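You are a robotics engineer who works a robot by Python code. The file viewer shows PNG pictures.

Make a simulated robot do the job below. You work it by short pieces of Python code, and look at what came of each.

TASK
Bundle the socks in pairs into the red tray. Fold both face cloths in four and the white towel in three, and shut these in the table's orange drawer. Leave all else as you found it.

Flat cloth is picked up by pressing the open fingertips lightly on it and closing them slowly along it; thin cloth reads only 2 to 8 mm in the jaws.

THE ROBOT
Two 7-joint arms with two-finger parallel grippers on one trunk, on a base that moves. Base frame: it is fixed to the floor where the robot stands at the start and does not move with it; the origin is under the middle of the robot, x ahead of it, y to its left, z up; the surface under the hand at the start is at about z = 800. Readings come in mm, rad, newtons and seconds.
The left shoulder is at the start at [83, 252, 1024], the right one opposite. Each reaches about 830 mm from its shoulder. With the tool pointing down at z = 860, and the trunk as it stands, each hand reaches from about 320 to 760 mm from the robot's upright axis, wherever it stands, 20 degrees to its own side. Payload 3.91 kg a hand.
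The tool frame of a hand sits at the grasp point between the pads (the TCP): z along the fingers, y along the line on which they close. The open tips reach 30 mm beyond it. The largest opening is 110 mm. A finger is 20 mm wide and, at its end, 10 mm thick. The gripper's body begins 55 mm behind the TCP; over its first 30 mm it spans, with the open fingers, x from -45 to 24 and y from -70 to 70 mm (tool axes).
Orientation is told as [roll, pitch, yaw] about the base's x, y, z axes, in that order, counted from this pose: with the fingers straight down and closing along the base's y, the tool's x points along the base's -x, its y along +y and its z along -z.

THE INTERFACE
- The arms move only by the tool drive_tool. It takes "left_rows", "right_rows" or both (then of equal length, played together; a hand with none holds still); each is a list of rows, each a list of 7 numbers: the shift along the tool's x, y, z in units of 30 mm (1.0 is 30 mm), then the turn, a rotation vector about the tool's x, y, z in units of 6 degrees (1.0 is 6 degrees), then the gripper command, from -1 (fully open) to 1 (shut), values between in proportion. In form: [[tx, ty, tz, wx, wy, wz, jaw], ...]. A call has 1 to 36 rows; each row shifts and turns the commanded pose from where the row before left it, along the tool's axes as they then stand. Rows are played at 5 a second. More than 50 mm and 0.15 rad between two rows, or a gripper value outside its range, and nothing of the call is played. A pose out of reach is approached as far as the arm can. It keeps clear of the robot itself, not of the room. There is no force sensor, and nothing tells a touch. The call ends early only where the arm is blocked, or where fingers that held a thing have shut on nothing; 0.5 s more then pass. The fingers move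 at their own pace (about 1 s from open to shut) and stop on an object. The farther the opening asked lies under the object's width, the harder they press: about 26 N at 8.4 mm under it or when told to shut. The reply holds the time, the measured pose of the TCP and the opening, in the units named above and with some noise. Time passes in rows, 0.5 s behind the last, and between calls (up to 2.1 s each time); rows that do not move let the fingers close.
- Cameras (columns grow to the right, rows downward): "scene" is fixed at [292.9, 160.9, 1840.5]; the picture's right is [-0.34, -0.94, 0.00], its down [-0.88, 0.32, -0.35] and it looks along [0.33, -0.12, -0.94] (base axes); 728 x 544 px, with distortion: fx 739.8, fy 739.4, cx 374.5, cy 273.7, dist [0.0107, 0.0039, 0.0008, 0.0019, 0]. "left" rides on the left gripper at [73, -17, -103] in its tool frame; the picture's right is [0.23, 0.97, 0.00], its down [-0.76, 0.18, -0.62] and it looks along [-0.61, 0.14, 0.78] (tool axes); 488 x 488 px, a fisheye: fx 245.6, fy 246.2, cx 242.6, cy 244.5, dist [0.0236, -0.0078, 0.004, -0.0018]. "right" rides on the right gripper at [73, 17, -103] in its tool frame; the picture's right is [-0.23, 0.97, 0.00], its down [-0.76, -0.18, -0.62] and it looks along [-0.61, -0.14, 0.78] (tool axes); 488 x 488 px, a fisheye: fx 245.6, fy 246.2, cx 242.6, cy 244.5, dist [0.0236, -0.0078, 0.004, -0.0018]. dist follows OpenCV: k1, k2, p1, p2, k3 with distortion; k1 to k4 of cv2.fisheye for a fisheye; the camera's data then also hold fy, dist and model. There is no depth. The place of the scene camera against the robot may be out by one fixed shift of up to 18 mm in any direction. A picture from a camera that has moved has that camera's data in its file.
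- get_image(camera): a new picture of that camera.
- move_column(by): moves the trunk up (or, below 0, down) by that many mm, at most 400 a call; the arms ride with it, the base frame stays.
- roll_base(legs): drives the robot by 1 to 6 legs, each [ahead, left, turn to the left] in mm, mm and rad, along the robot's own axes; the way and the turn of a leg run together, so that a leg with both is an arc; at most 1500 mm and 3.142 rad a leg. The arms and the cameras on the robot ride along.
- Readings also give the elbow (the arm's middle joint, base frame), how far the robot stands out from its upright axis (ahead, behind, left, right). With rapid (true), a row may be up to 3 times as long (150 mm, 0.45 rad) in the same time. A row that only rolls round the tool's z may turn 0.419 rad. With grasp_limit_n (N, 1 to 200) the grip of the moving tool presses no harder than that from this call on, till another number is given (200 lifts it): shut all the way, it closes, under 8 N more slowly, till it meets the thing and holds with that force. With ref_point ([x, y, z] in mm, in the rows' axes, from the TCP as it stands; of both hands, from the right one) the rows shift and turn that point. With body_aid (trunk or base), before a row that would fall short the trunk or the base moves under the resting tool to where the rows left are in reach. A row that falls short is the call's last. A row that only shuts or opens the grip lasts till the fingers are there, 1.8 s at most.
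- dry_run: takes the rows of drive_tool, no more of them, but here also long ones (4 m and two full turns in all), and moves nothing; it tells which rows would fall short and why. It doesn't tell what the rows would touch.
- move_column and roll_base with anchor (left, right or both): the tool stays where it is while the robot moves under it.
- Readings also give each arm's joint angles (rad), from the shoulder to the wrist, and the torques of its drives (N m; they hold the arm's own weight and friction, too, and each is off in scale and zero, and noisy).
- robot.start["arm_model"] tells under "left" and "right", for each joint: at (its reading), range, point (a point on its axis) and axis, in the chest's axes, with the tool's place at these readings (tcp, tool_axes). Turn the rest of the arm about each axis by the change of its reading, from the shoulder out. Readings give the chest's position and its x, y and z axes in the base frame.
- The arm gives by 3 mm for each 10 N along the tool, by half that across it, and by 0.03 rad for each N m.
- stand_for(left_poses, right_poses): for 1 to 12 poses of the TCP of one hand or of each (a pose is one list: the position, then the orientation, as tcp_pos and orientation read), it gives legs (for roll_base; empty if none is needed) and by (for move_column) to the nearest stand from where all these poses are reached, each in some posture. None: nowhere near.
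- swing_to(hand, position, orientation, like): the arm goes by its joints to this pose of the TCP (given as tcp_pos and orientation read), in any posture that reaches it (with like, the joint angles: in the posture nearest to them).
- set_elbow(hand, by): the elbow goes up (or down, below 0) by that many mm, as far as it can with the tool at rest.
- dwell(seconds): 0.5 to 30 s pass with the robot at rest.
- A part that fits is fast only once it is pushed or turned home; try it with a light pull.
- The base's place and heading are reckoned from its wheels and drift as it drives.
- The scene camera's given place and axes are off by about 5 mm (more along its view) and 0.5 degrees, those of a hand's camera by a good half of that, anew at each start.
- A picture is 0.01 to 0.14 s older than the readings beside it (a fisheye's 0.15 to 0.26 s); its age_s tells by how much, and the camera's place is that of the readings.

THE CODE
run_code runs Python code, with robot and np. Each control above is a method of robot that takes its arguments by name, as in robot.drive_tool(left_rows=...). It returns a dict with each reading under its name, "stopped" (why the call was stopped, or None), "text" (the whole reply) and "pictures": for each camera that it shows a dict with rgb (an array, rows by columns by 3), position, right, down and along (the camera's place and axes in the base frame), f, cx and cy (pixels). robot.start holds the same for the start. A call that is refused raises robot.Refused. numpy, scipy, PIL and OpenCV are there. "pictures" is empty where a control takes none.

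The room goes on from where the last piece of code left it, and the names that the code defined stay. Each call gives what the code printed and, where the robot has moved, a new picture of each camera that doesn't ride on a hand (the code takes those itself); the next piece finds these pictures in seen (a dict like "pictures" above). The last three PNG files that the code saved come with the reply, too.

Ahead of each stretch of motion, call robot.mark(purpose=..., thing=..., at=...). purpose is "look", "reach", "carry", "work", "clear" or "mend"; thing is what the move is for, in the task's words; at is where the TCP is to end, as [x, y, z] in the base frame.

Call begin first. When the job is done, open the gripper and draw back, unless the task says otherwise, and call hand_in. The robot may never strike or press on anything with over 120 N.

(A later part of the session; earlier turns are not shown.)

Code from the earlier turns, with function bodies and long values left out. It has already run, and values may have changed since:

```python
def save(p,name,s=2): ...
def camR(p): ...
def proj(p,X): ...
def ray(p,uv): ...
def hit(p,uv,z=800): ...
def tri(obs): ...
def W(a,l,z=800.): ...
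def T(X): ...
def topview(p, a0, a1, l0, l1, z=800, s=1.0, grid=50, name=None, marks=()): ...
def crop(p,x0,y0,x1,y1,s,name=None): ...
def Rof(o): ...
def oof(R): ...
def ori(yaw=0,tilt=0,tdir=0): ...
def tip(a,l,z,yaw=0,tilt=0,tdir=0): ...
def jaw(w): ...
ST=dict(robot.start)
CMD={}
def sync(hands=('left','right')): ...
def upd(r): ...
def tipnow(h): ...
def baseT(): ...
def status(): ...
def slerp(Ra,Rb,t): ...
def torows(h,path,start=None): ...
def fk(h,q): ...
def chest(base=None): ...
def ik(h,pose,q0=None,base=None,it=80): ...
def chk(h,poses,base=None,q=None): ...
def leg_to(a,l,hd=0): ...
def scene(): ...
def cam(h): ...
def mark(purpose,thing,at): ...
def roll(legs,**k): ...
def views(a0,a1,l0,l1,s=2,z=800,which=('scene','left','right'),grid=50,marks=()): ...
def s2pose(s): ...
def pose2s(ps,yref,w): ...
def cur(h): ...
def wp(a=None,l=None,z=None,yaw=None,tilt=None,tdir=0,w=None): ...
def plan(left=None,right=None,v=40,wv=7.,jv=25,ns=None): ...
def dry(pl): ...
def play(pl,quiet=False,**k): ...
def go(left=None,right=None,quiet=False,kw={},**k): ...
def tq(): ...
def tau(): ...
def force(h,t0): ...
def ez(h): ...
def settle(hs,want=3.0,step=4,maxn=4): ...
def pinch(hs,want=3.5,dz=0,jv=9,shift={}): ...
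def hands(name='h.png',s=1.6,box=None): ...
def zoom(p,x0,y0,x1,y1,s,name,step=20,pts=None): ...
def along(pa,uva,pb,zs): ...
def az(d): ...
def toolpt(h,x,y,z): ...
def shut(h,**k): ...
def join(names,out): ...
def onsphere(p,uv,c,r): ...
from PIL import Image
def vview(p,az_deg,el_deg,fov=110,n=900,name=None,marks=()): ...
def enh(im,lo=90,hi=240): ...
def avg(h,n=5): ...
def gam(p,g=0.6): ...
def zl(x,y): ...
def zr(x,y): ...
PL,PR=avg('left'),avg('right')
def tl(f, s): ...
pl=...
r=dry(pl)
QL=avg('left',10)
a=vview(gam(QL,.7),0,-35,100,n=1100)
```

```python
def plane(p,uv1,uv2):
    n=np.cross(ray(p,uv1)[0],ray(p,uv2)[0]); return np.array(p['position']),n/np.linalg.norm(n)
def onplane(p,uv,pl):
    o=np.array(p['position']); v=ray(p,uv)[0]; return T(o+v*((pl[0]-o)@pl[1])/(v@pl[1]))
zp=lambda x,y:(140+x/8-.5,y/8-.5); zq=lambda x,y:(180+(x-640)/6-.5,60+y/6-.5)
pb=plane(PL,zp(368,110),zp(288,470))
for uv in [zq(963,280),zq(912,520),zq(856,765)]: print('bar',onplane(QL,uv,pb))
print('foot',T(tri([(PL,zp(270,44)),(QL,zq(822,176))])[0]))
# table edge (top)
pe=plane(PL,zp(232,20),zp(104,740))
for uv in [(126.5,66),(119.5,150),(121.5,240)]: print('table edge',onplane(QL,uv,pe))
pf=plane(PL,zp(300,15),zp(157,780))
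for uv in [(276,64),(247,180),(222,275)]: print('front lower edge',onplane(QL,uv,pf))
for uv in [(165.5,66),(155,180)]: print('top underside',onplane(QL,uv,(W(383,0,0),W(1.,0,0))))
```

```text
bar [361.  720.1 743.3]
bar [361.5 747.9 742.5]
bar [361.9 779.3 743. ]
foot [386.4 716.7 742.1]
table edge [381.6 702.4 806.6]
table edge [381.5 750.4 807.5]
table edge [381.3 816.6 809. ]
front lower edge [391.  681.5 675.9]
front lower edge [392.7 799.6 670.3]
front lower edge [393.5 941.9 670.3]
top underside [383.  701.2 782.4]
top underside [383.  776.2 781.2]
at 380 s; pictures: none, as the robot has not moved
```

```python
sync()
mark('reach','orange drawer handle',W(370,776,736))
pl=plan(left=[wp(344,776,757,90,52,0,24),wp(370,776,736.5,90,52,0,24)],v=[14,10])
r=dry(pl)
if 'every row' in r['text']:
    play(pl)
    HL,HR=hands('h.png',1.6)
```

```text
dry 5 rows: left hand would fall short: row 4 (row 4: joint 3, 5 at its end (1 is at the shoulder); short by 10.0 mm and 0.017 rad; another posture of the arm reaches the last pose; with body_aid the robot looks for a place from which the rows are in reach)
at 380 s; pictures: scene
```

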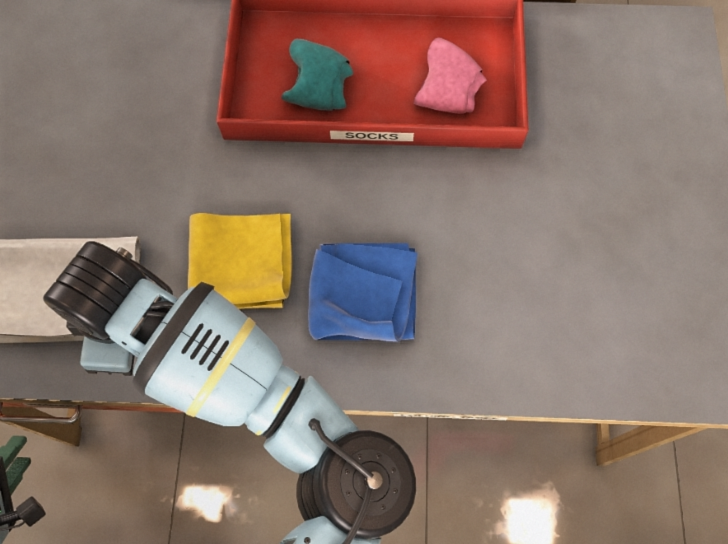

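```python
print([j['range'] for j in robot.start['arm_model']['left']['joints']] if 'joints' in robot.start['arm_model']['left'] else robot.start['arm_model']['left'].keys())
def hp(A,f,s=0,L=776,d=11,zb=743):   # tips for the bar at A
    t,td=tl(f,s); R=ori(90,t,td); ax=T(R[:,2]*1000)/1000
    return wp(A+d*ax[0],L+d*ax[1],zb+d*ax[2],90,t,td)
for f,s in [(46,0),(47,-8),(48,-14)]:
    a=hp(361.5,f,s,d=-22); a[6]=24
    pl=plan(left=[a,hp(361.5,f,s),hp(320,f-6,s*.7),hp(240,28,0),hp(160,17,0),hp(100,12,0),hp(60,12,0)],v=[14,10,20,30,30,30,30])
    print(f,s); r=dry(pl); print([int(x[0]) for x in pl['left']['ss']])
```

```text
dict_keys(['at', 'range', 'point', 'axis', 'slides', 'tcp', 'tool_axes'])
46 0
dry 16 rows: left hand would fall short: row 16 (row 16: the arm would meet the robot's body; short by 3.0 mm and 0.0 rad; the last pose is in reach with the trunk moved by 50.0 mm; with body_aid the robot looks for a place from which the rows are in reach)
[340, 351, 360, 366, 369, 354, 328, 301, 269, 238, 208, 178, 148, 119, 89, 62]
47 -8
dry 16 rows: left hand would fall short: row 1, 2, 16 (row 1: joint 3, 5 at its end (1 is at the shoulder); short by 7.0 mm and 0.052 rad; the last pose is in reach with the trunk moved by 50.0 mm; with body_aid the robot looks for a place from which the rows are in reach)
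[340, 350, 359, 366, 369, 355, 329, 302, 270, 239, 208, 178, 148, 119, 89, 62]
48 -14
dry 16 rows: left hand would fall short: row 1, 2, 16 (row 1: joint 3, 5 at its end (1 is at the shoulder); short by 7.0 mm and 0.087 rad; the last pose is in reach with the trunk moved by 50.0 mm; with body_aid the robot looks for a place from which the rows are in reach)
[336, 345, 354, 363, 368, 363, 339, 312, 279, 246, 214, 183, 152, 121, 90, 62]
at 380 s; pictures: scene
```

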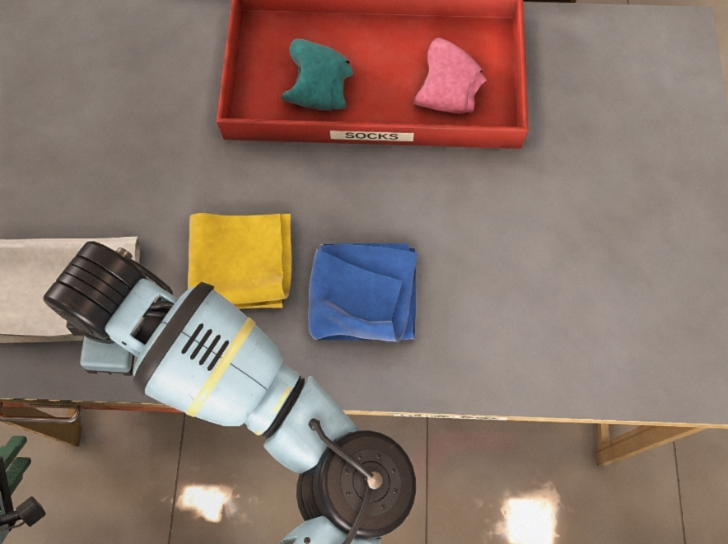

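```python
a=hp(361.5,46,d=-20); a[6]=23
go(left=[a,hp(361.5,46)],v=[14,10])
HL,HR=hands('h.png',1.6)
print('bar in tool frame', (lambda p,R:(R.T@(W(361.5,776,743)-p)))(*CMD['left']))
```

```text
t 381.9 stopped: None base [-83.3 684.4  -0.2] chest z 1177.2
  left tip [369.1 775.7 735.6] err [-0.3 -0.4  0.3] 0.4deg open 24.0 q [1.86, 0.19, -2.45, 1.98, -2.85, 1.37, 0.86]
  right tip [432.8 568.6 958.9] err [-0.2  0.2  0.2] 0.0deg open 43.7 q [1.7, 0.53, -1.16, 1.69, 1.41, -1.69, -0.49]
bar in tool frame [ 0. -0. 19.]
at 382 s; pictures: scene, h.png
```

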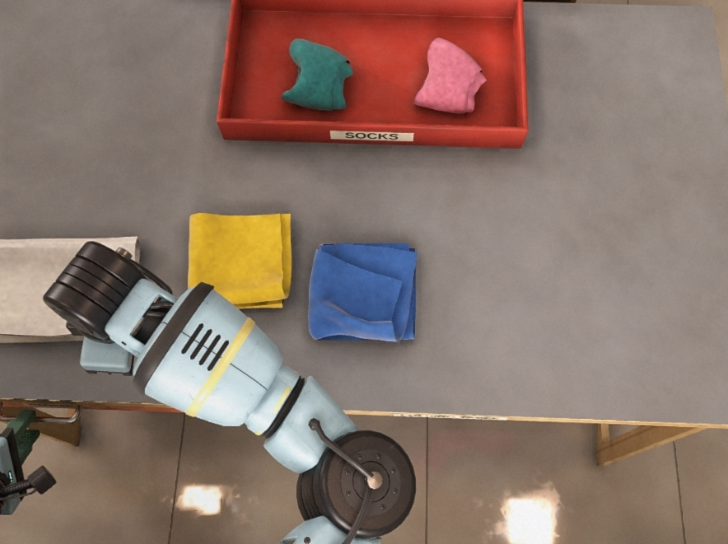

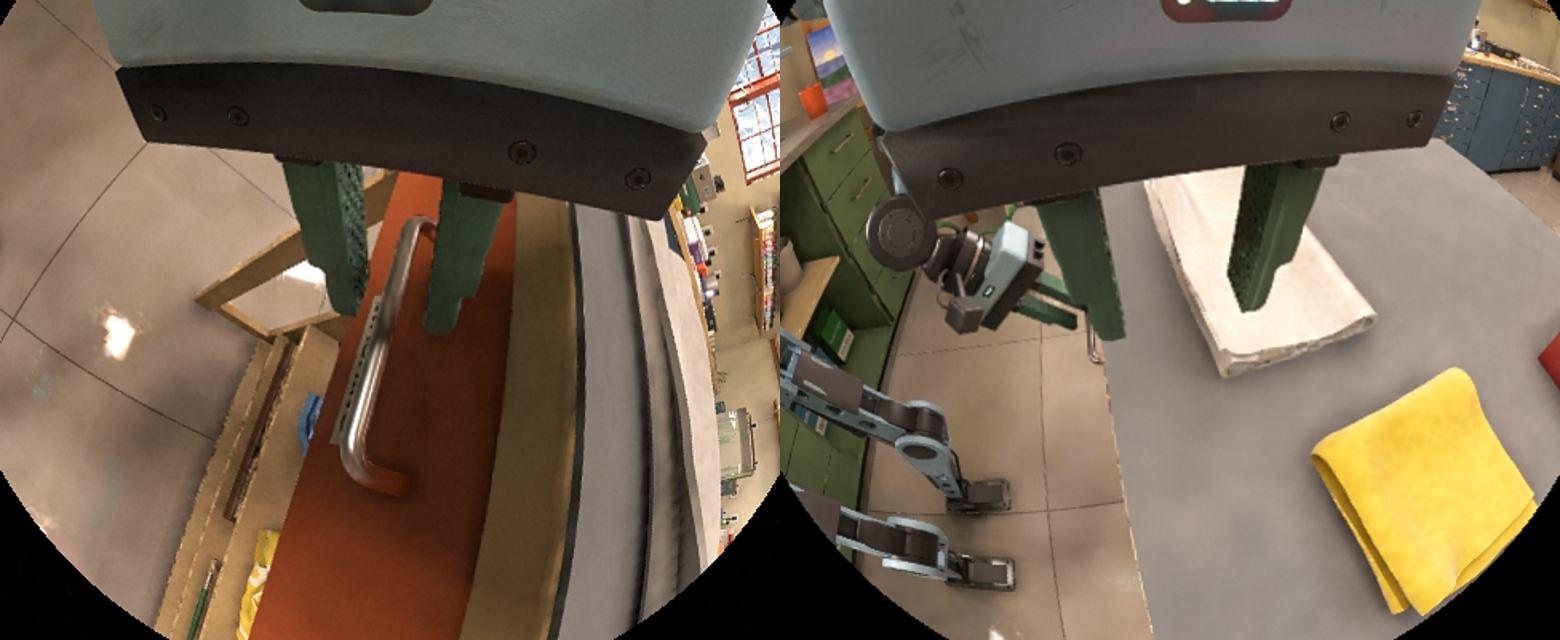

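```python
RL=avg('left',6)
zoom(gam(RL),180,60,280,200,6,'a.png',10); zoom(gam(RL),200,170,300,310,6,'b.png',10); zoom(gam(QL),180,60,280,200,6,'c.png',10); join(['a.png','b.png','c.png'],'z.png')
hh=lambda x,y:(488-x/1.6-.5,400-y/1.6-.5)
pb2=plane(RL,hh(356,430),hh(405,250))
for uv in [hh(356,430),hh(380,340),hh(405,250)]: print('bar',onplane(RL,uv,pb))
print('bend',[ (T(X),e) for X,e in [tri([(RL,hh(353,470)),(QL,zq(955,205))])]])
print('label corner',[ (T(X),e) for X,e in [tri([(RL,hh(331,441)),(QL,zq(1084,304))])]])
print('foot',[ (T(X),e) for X,e in [tri([(RL,hh(402,485)),(QL,zq(822,176))])]])
```

```text
bar [360.9 724.8 744.4]
bar [361.7 757.3 742.7]
bar [362.4 798.8 741.5]
bend [(array([365.5, 712.8, 742.5]), [0.1, 0.1])]
label corner [(array([394.9, 728.2, 684.8]), [0.9, 0.9])]
foot [(array([386.6, 713.1, 743.9]), [0.0, 0.0])]
at 382 s; pictures: z.png
```

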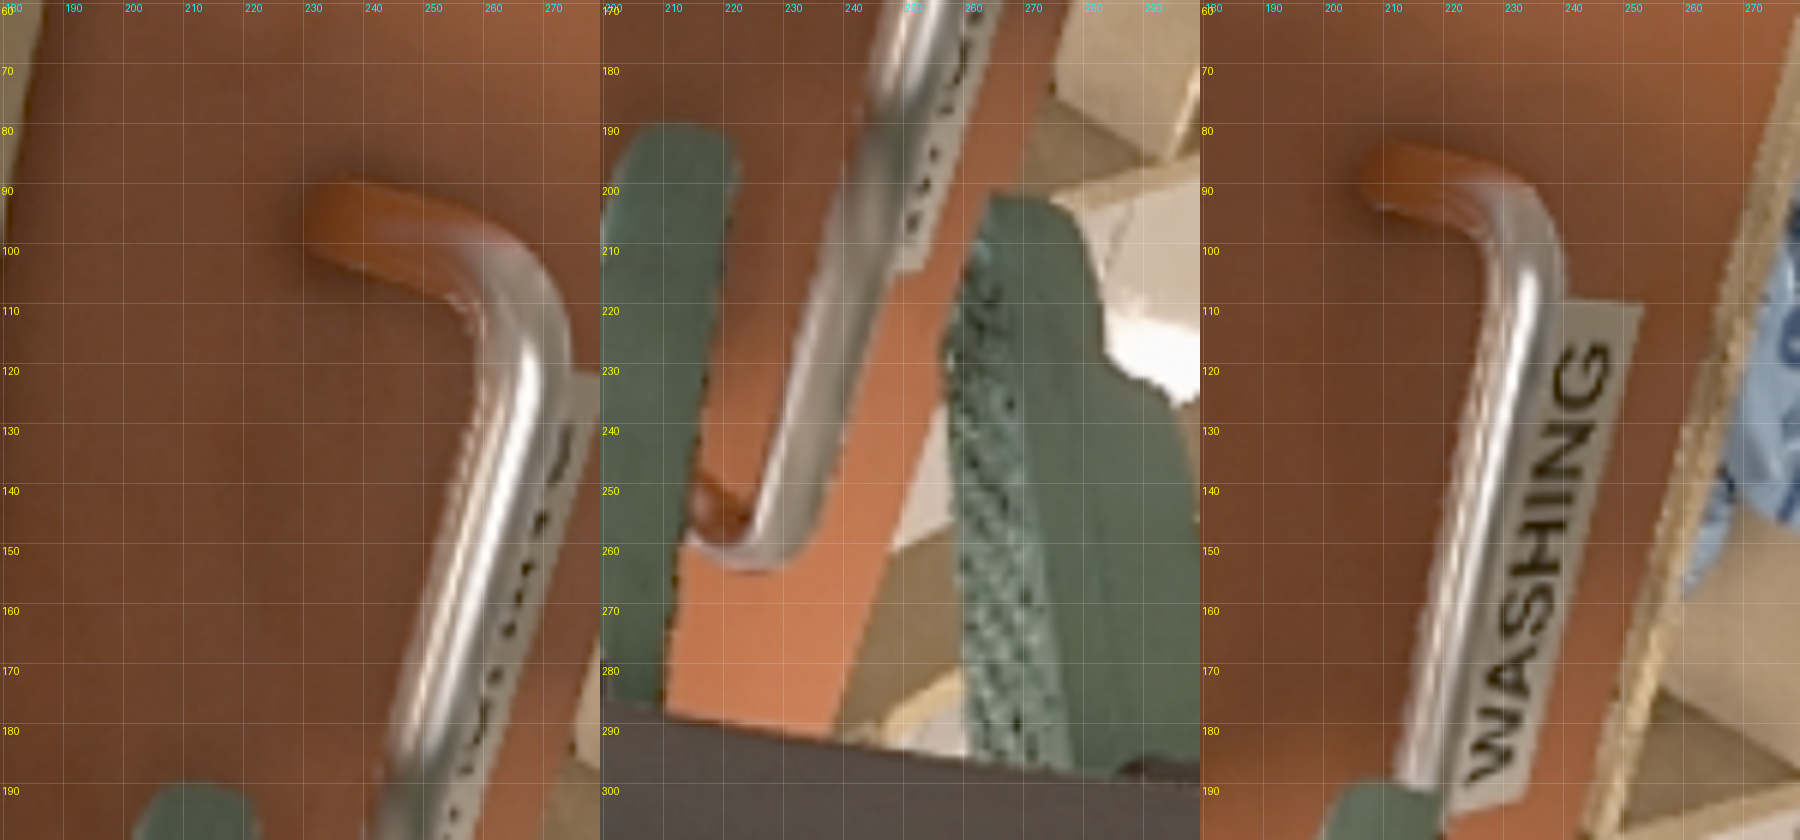

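```python
shut('left'); t0=tau()
mark('work','orange drawer: pull open',W(110,776,732))
go(left=[hp(350.5,45)],v=4)
print(force('left',t0))
HL,HR=hands('h.png',1.6)
```

```text
t 383.5 stopped: None base [-83.3 684.4  -0.2] chest z 1177.2
  left tip [369.2 776.1 735.5] err [-0.2  0.2  0.2] 0.2deg open 0.0 q [1.86, 0.19, -2.46, 1.98, -2.86, 1.36, 0.85]
  right tip [432.9 568.4 958.7] err [-0.1  0.1  0. ] 0.0deg open 43.7 q [1.7, 0.53, -1.16, 1.69, 1.41, -1.69, -0.49]
t 384.5 stopped: None base [-83.3 684.4  -0.2] chest z 1177.3
  left tip [358.2 775.5 735.4] err [-0.1 -0.4  0.2] 0.3deg open 0.0 q [1.86, 0.19, -2.45, 2.01, -2.85, 1.38, 0.85]
  right tip [432.9 568.4 958.8] err [-0.1  0.1  0.1] 0.0deg open 43.7 q [1.7, 0.53, -1.16, 1.69, 1.41, -1.69, -0.49]
[ 0.2 -0.1 -1. ]
at 385 s; pictures: scene, h.png
```

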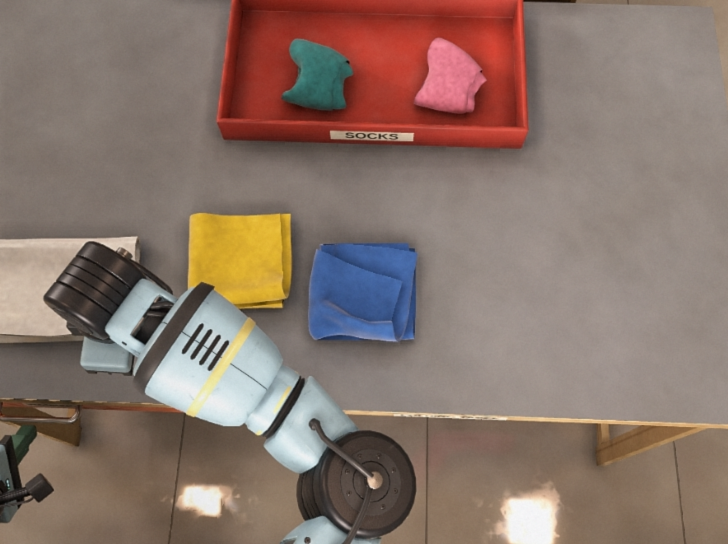

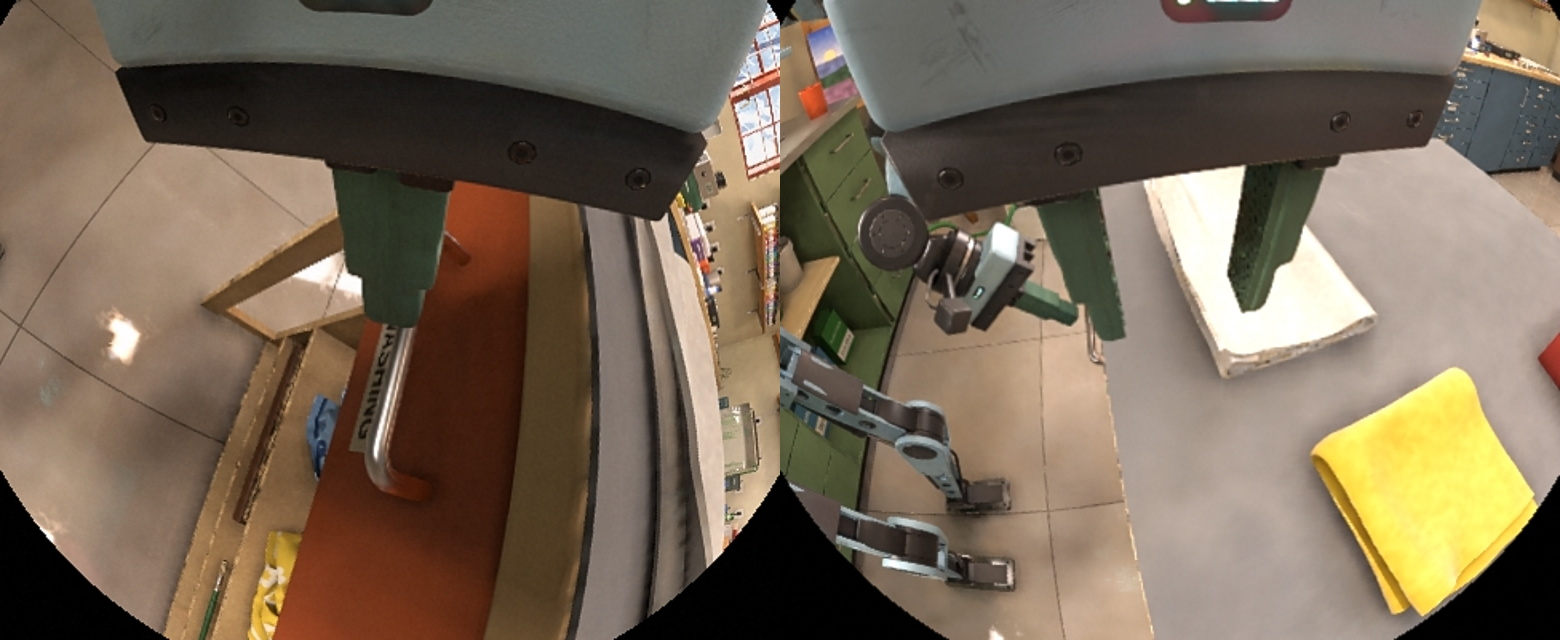

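```python
UL,UR=avg('left',6),avg('right',6); S=scene()
print('table edge at z=803', [T(hit(QL,uv,803)) for uv in [(126.5,66),(119.5,150),(121.5,240)]])
zoom(gam(UL),200,60,300,200,6,'a.png',10); zoom(gam(UR),270,150,330,220,12,'b.png',10); zoom(gam(S),0,385,100,445,8,'c.png',10); join(['a.png','b.png'],'z.png')
for z in (743,731,720): print(z,T(hit(QL,zq(912,520),z)),T(hit(RL,hh(380,340),z)))
```

```text
table edge at z=803 [array([[391.3, 702.5, 803. ]]), array([[393.9, 754.9, 803. ]]), array([[398.3, 831.1, 803. ]])]
743 [[361.  747.7 743. ]] [[361.4 757.1 743. ]]
731 [[373.1 752.6 731. ]] [[370.7 764.  731. ]]
720 [[384.3 757.1 720. ]] [[379.3 770.2 720. ]]
at 385 s; pictures: c.png, z.png
```

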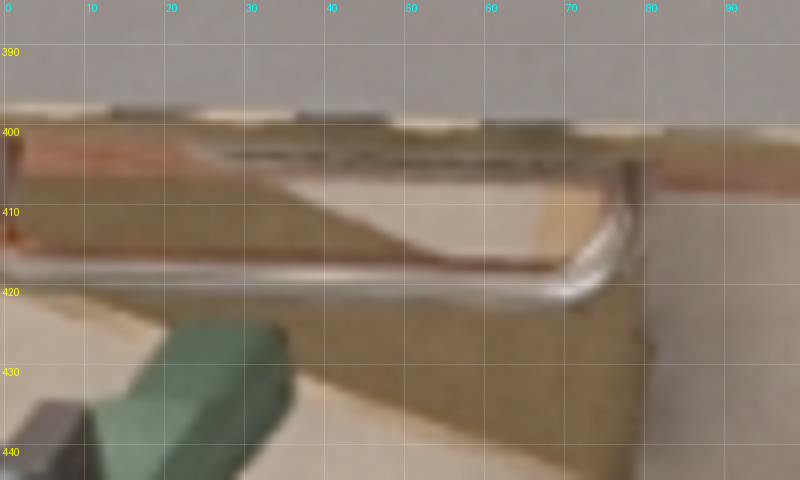

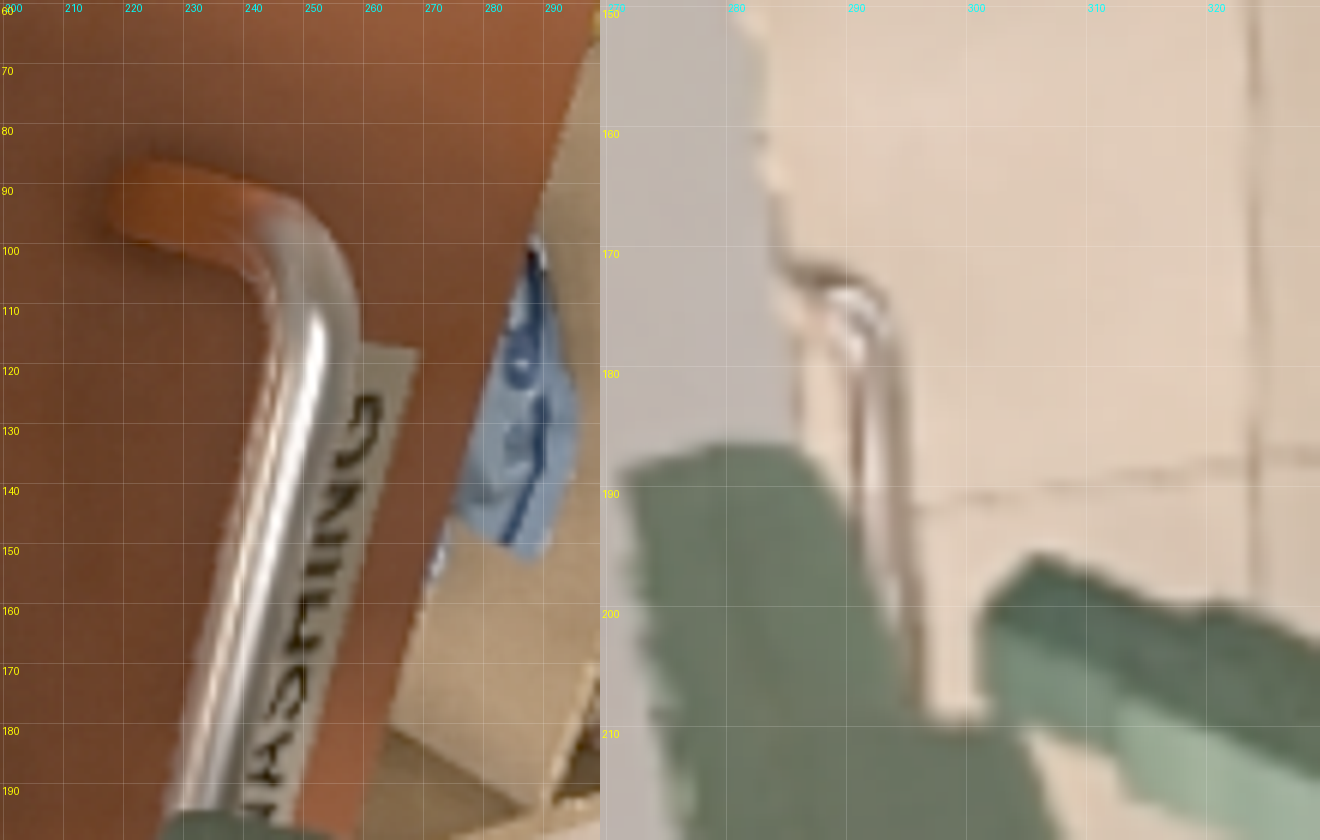

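```python
zu=lambda x,y:(200+x/6-.5,60+y/6-.5); zv=lambda x,y:(270+(x-600)/12-.5,150+y/12-.5)
pr=plane(UR,zv(880,380),zv(903,660))
for uv in [zu(312,330),zu(255,570),zu(200,800)]: print('bar (right cam plane)',onplane(UL,uv,pr))
ps=plane(S,(60/8-.5,385+268/8-.5),(550/8-.5,385+282/8-.5))
for uv in [zu(312,330),zu(255,570),zu(200,800)]: print('bar (scene plane)',onplane(UL,uv,ps))
p,R=CMD['left']
pts=[p+R@[x,y,30] for x in (-10,10) for y in (-10,0,10)]
print('tip corners',[T(q).tolist() for q in pts])
print('right cam',np.round(proj(UR,np.array(pts)),1).tolist()); print('scene',np.round(proj(S,np.array(pts)),1).tolist()); print('left',np.round(proj(UL,np.array(pts)),1).tolist())
print('label',[(T(X),e) for X,e in [tri([(UL,zu(420,349)),(QL,zq(1084,304)),(RL,hh(331,441))])]])
```

```text
bar (right cam plane) [375.7 722.5 727.3]
bar (right cam plane) [376.2 749.2 726.2]
bar (right cam plane) [376.8 777.9 725.4]
bar (scene plane) [373.6 722.1 729.8]
bar (scene plane) [373.6 747.9 729.3]
bar (scene plane) [373.5 775.4 729.3]
tip corners [[365.34924240491745, 786.0, 742.2928932188134], [358.2781745930521, 786.0, 735.221825406948], [351.20710678118655, 786.0, 728.1507575950825], [365.34924240491745, 766.0, 742.2928932188134], [358.2781745930519, 766.0, 735.221825406948], [351.2071067811866, 766.0, 728.1507575950825]]
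right cam [[302.7, 213.7], [305.7, 210.6], [308.6, 207.5], [302.1, 205.6], [305.2, 202.4], [308.2, 199.4]]
scene [[15.8, 422.4], [16.9, 428.0], [18.1, 433.6], [29.3, 422.9], [30.4, 428.5], [31.5, 434.0]]
left [[223.5, 216.7], [238.7, 219.6], [253.7, 222.5], [229.7, 189.1], [246.0, 192.4], [261.9, 195.8]]
label [(array([393.9, 727.8, 685.8]), [0.7, 0.5, 1.2])]
at 385 s; pictures: none, as the robot has not moved
```

```python
def hp(A,f,s=0,L=776,d=11,zb=726.5):
    t,td=tl(f,s); R=ori(90,t,td); ax=T(R[:,2]*1000)/1000
    return wp(A+d*ax[0],L+d*ax[1],zb+d*ax[2],90,t,td)
mark('mend','orange drawer handle',W(384,776,719))
a=hp(376.2,45,d=-14); a[6]=24
go(left=[a,hp(376.2,45,d=12)],v=[8,9],jv=8)
UL,UR=avg('left',4),avg('right',4); S=scene()
zoom(gam(UL),180,120,320,300,4,'a.png',20); zoom(gam(UR),270,150,330,220,10,'b.png',10); zoom(gam(S),0,385,100,445,6,'c.png',10); join(['a.png','b.png','c.png'],'z.png')
```

```text
t 386.1 stopped: None base [-83.3 684.4  -0.2] chest z 1177.2
  left tip [384.3 776.2 718. ] err [-0.3  0.2  0.1] 0.5deg open 23.5 q [1.83, 0.19, -2.45, 1.9, -2.86, 1.29, 0.83]
  right tip [433.  568.4 958.7] err [-0.   0.1  0. ] 0.0deg open 43.7 q [1.7, 0.53, -1.16, 1.69, 1.41, -1.69, -0.49]
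at 386 s; pictures: scene, z.png
```

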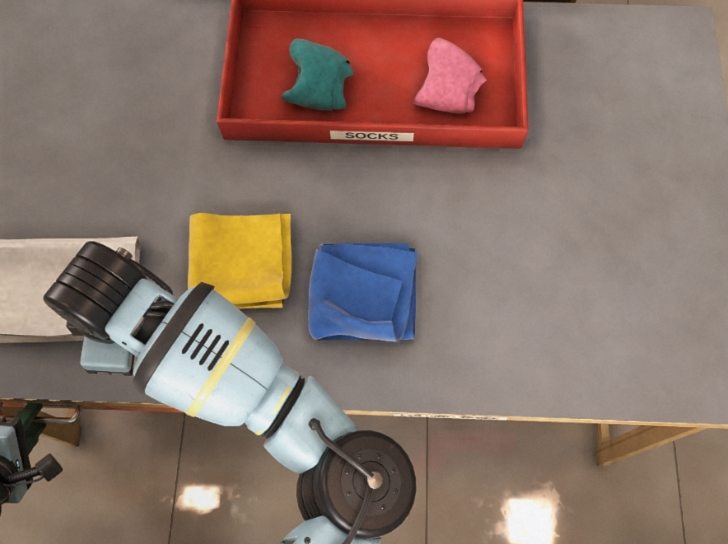

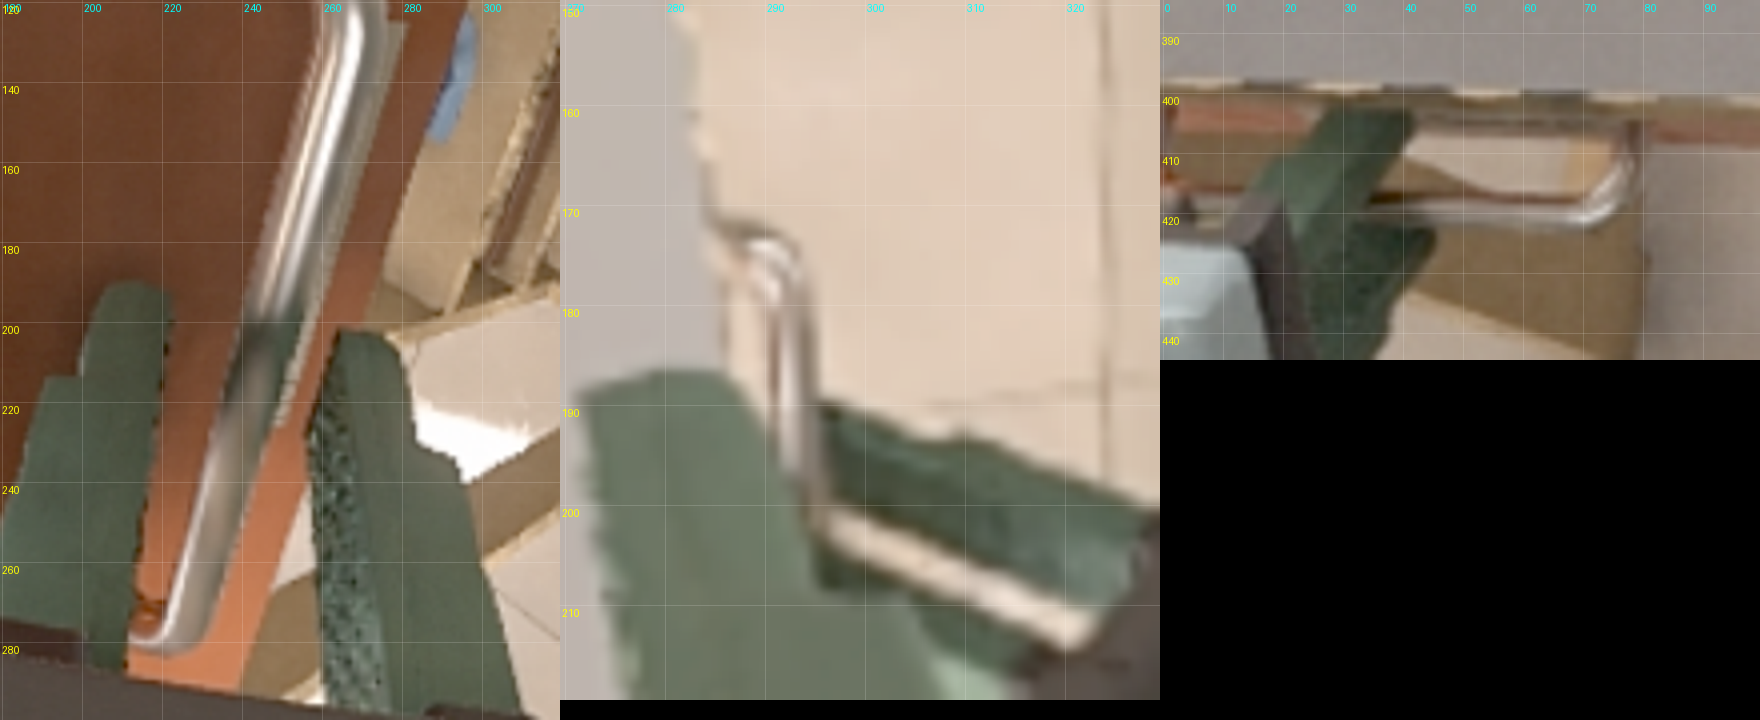

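```python
shut('left'); t0=tau()
if ST['left_opening']>3:
    mark('work','orange drawer: pull open',W(110,776,716))
    go(left=[hp(365,44,d=12)],v=4)
    print(force('left',t0))
HL,HR=hands('h.png',1.6)
```

```text
t 387.7 stopped: None base [-83.3 684.4  -0.2] chest z 1177.2
  left tip [384.5 776.3 718.3] err [-0.1  0.2  0.3] 0.5deg open 8.9 q [1.83, 0.19, -2.45, 1.9, -2.86, 1.29, 0.83]
  right tip [432.9 568.5 958.8] err [-0.1  0.2  0.1] 0.0deg open 43.7 q [1.7, 0.53, -1.16, 1.69, 1.41, -1.69, -0.49]
t 388.7 stopped: None base [-83.3 684.3  -0.2] chest z 1178.9
  left tip [378.6 776.3 718.4] err [5.  0.1 0.3] 1.0deg open 8.9 q [1.83, 0.18, -2.46, 1.9, -2.86, 1.31, 0.85]
  right tip [433.4 568.3 957.8] err [ 0.4 -0.  -0.9] 0.1deg open 43.7 q [1.69, 0.53, -1.17, 1.69, 1.41, -1.68, -0.49]
[10.3 -0.2 -2.3]
at 389 s; pictures: scene, h.png
```

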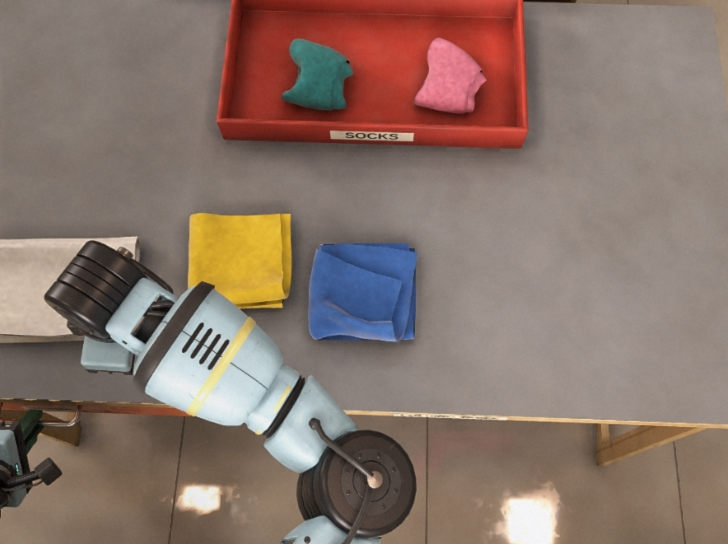

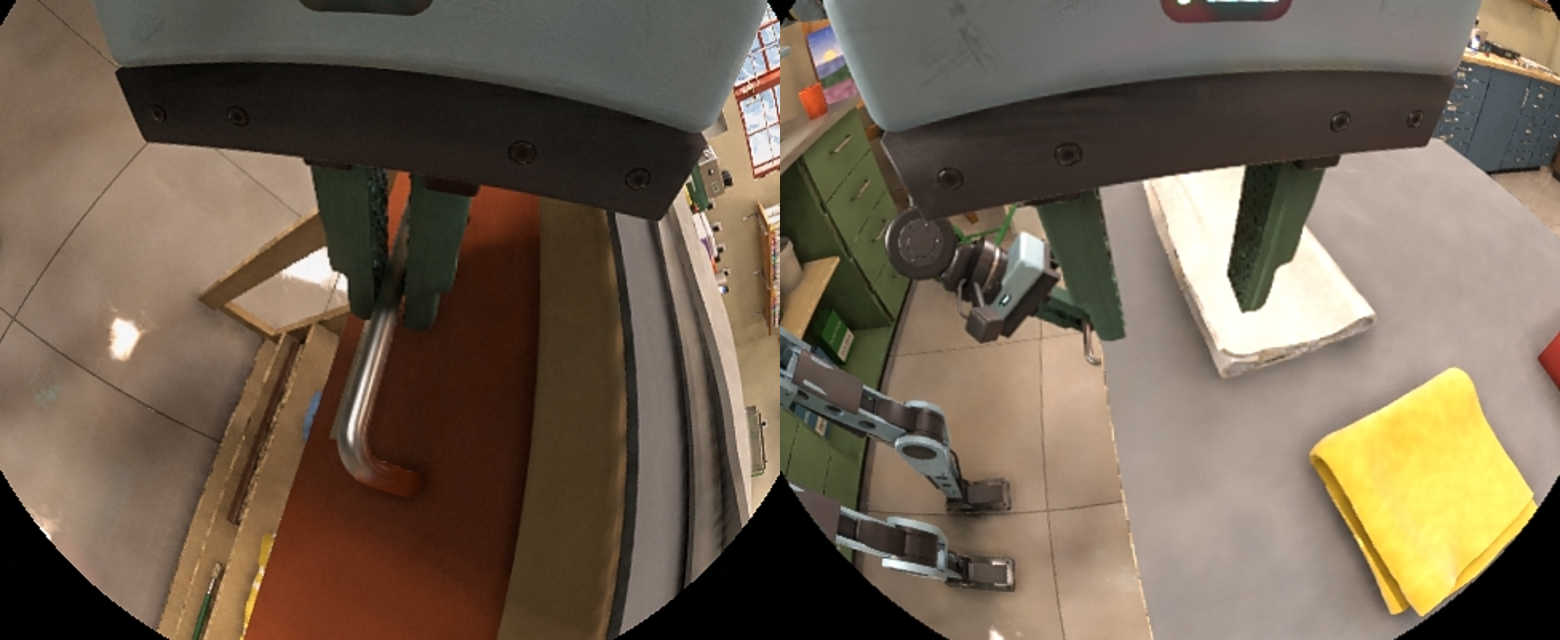

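```python
pl=plan(left=[hp(320,40,d=12),hp(240,29,d=12),hp(180,21,d=12)],v=[16,22,20])
r=dry(pl)
if 'every row' in r['text']:
    play(pl); print(force('left',t0))
    HL,HR=hands('h.png',1.6)
```

```text
dry 10 rows: every row is in reach
t 391.1 stopped: None base [-83.3 684.4  -0.2] chest z 1177.7
  left tip [189.5 776.8 716.5] err [4.7 0.7 1. ] 1.1deg open 8.9 q [1.75, 0.18, -2.41, 2.27, -2.65, 1.42, 0.91]
  right tip [432.9 568.6 957.8] err [-0.   0.3 -0.9] 0.1deg open 43.7 q [1.7, 0.53, -1.16, 1.69, 1.41, -1.68, -0.49]
[16.2  3.8  4.7]
at 391 s; pictures: scene, h.png
```

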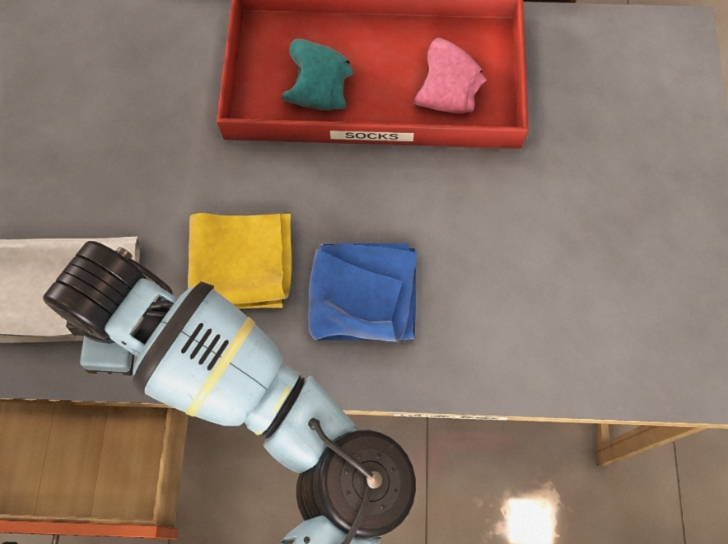

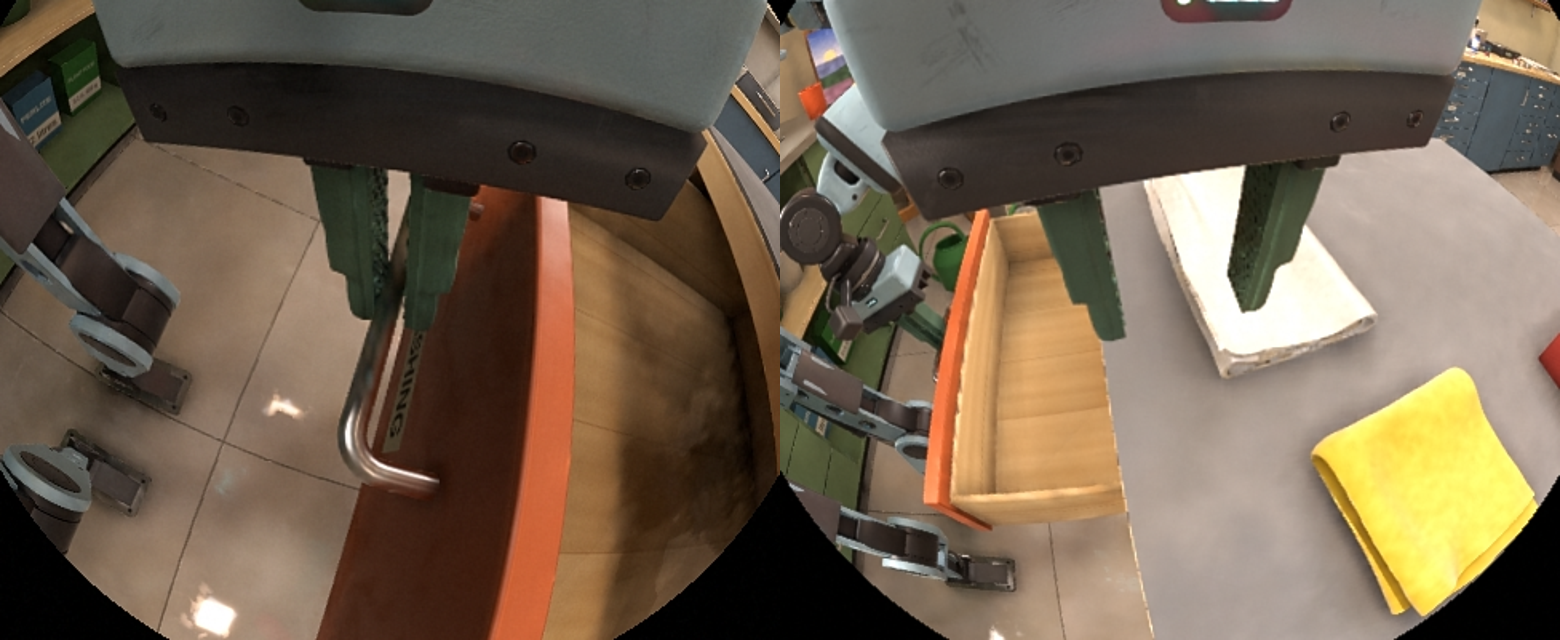

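```python
UL,UR=avg('left',8),avg('right',8); S=scene()
zoom(gam(UR,.8),260,60,410,290,5,'a.png',10); zoom(gam(UL,.4),0,0,160,330,3.5,'b.png',20); join(['a.png','b.png'],'z.png')
zoom(S,0,390,220,544,6,'c.png',10)
print(T(np.array(UL['position'])),T(np.array(UR['position'])),T(np.array(S['position'])))
```

```text
[155.6 703.  846.4] [ 412.3  472.5 1074.1] [ 201.8  251.3 1840.5]
at 391 s; pictures: z.png, c.png
```

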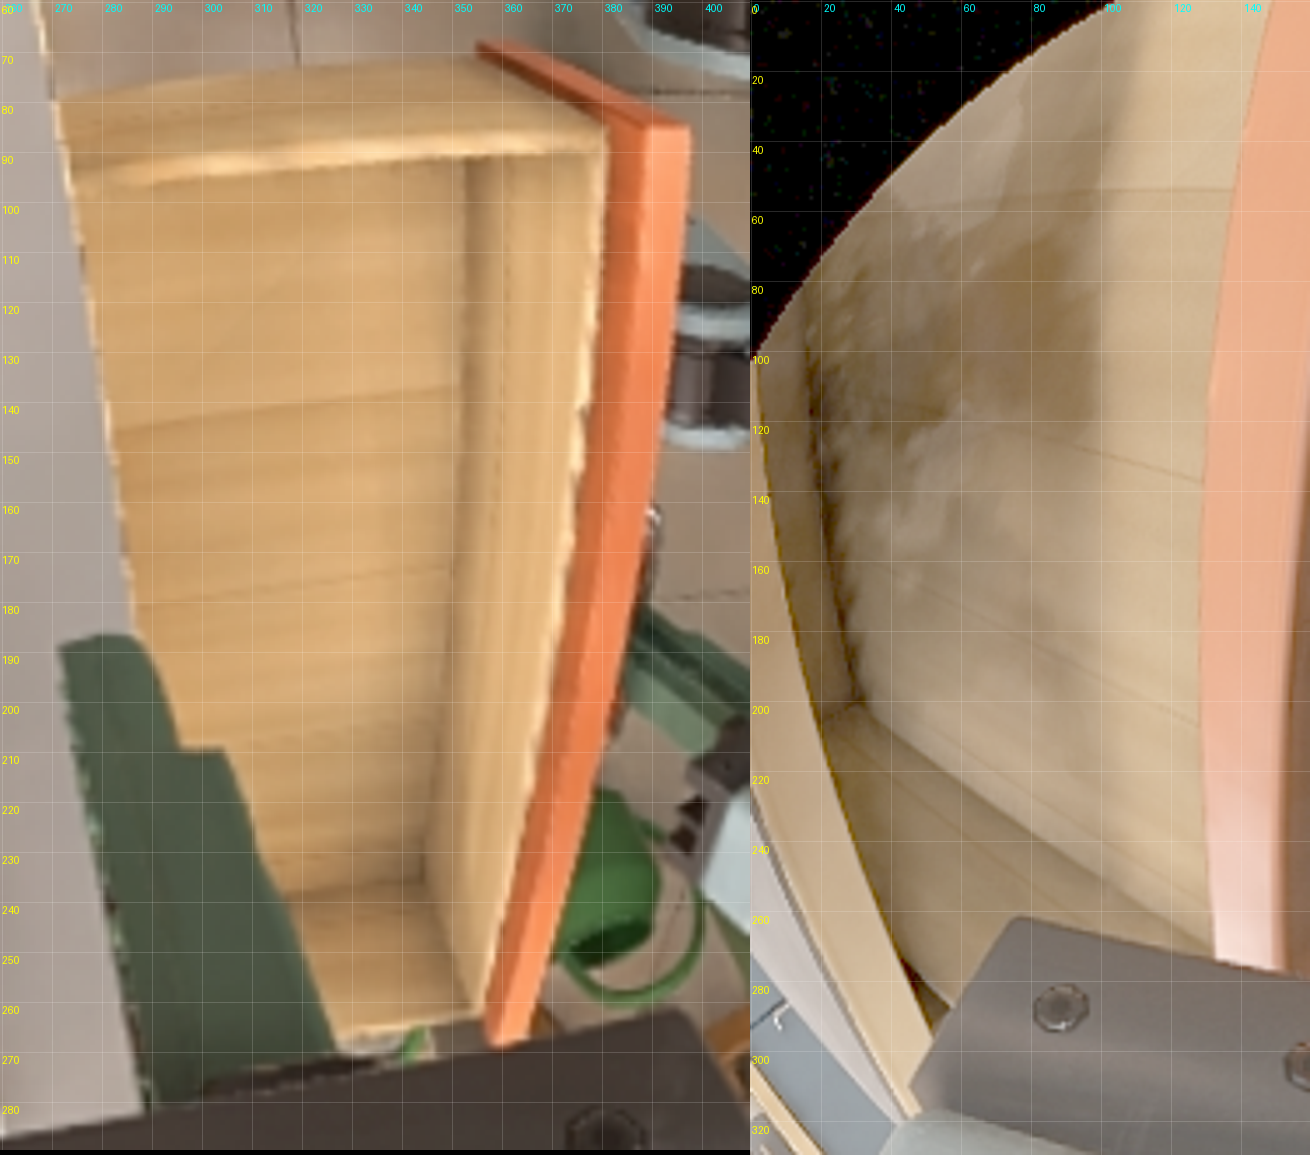

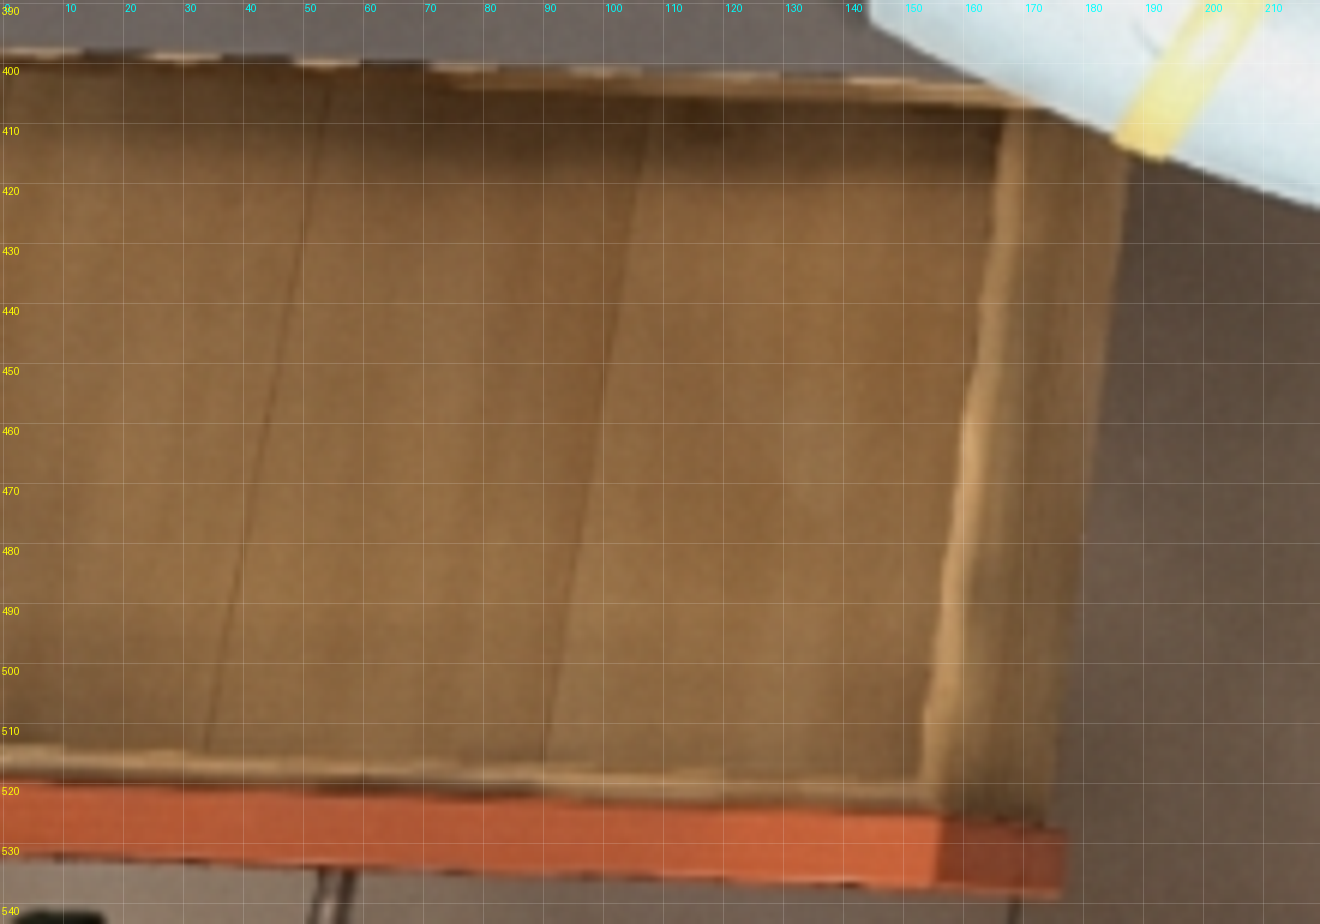

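```python
za=lambda x,y:(260+x/5-.5,60+y/5-.5); zb_=lambda x,y:((x-750)/3.5-.5,y/3.5-.5); zc=lambda x,y:(x/6-.5,390+y/6-.5)
def TT(obs): X,e=tri(obs); return T(X),e
print('front top outer right',TT([(UR,za(689,128)),(S,zc(936,887))]))
print('front top inner right',TT([(UR,za(646,126)),(S,zc(940,816))]))
print('front bottom inner right',TT([(UR,za(476,45)),(S,zc(1065,829))]))
print('box top inner right',TT([(UR,za(596,152)),(S,zc(917,778))]))
for z in (755,750): print('left top inner corner',z,T(hit(UR,za(476,1014),z)),'right',T(hit(UR,za(596,152),z)))
for z in (680,675,670,665,660): print(z,'floor front-left',T(hit(UR,za(425,880),z)),'back-left',T(hit(UL,zb_(862,706),z)),'left wall',T(hit(UL,zb_(1205,945),z)),'back',T(hit(UL,zb_(815,400),z)))
```

```text
front top outer right (array([213.3, 557.2, 756.2]), [3.0, 3.0])
front top inner right (array([228.6, 556.9, 758.5]), [2.1, 2.1])
front bottom inner right (array([229.2, 557.2, 641.1]), [1.9, 1.9])
box top inner right (array([237.2, 567.7, 745.4]), [2.6, 2.6])
left top inner corner 755 [[248.3 952.9 755. ]] right [[242.  567.5 755. ]]
left top inner corner 750 [[245.7 960.4 750. ]] right [[239.3 569.  750. ]]
680 floor front-left [[253.5 939.6 680. ]] back-left [[603.8 947.2 680. ]] left wall [[327.1 951.1 680. ]] back [[603.8 779.  680. ]]
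675 floor front-left [[251.5 945.6 675. ]] back-left [[617.3 954.5 675. ]] left wall [[332.3 958.5 675. ]] back [[617.2 781.3 675. ]]
670 floor front-left [[249.5 951.5 670. ]] back-left [[630.8 961.8 670. ]] left wall [[337.4 966.  670. ]] back [[630.7 783.6 670. ]]
665 floor front-left [[247.5 957.4 665. ]] back-left [[644.2 969.2 665. ]] left wall [[342.6 973.5 665. ]] back [[644.2 785.9 665. ]]
660 floor front-left [[245.5 963.3 660. ]] back-left [[657.7 976.5 660. ]] left wall [[347.7 980.9 660. ]] back [[657.6 788.1 660. ]]
at 391 s; pictures: none, as the robot has not moved
```

```python
pl=plan(left=[hp(135,16,d=12),hp(100,13,d=12)],v=[16,12])
r=dry(pl)
if 'every row' in r['text']:
    play(pl); print(force('left',t0))
    HL,HR=hands('h.png',1.6)
```

```text
dry 6 rows: every row is in reach
t 392.6 stopped: None base [-83.3 684.4  -0.2] chest z 1177.5
  left tip [107.7 777.5 716.4] err [4.5 1.3 1.5] 1.1deg open 8.9 q [1.64, 0.14, -2.41, 2.37, -2.61, 1.49, 0.98]
  right tip [433.2 568.8 958.5] err [ 0.2  0.5 -0.2] 0.0deg open 43.7 q [1.7, 0.53, -1.16, 1.69, 1.41, -1.69, -0.49]
[18.3  5.3  2.9]
at 393 s; pictures: scene, h.png
```

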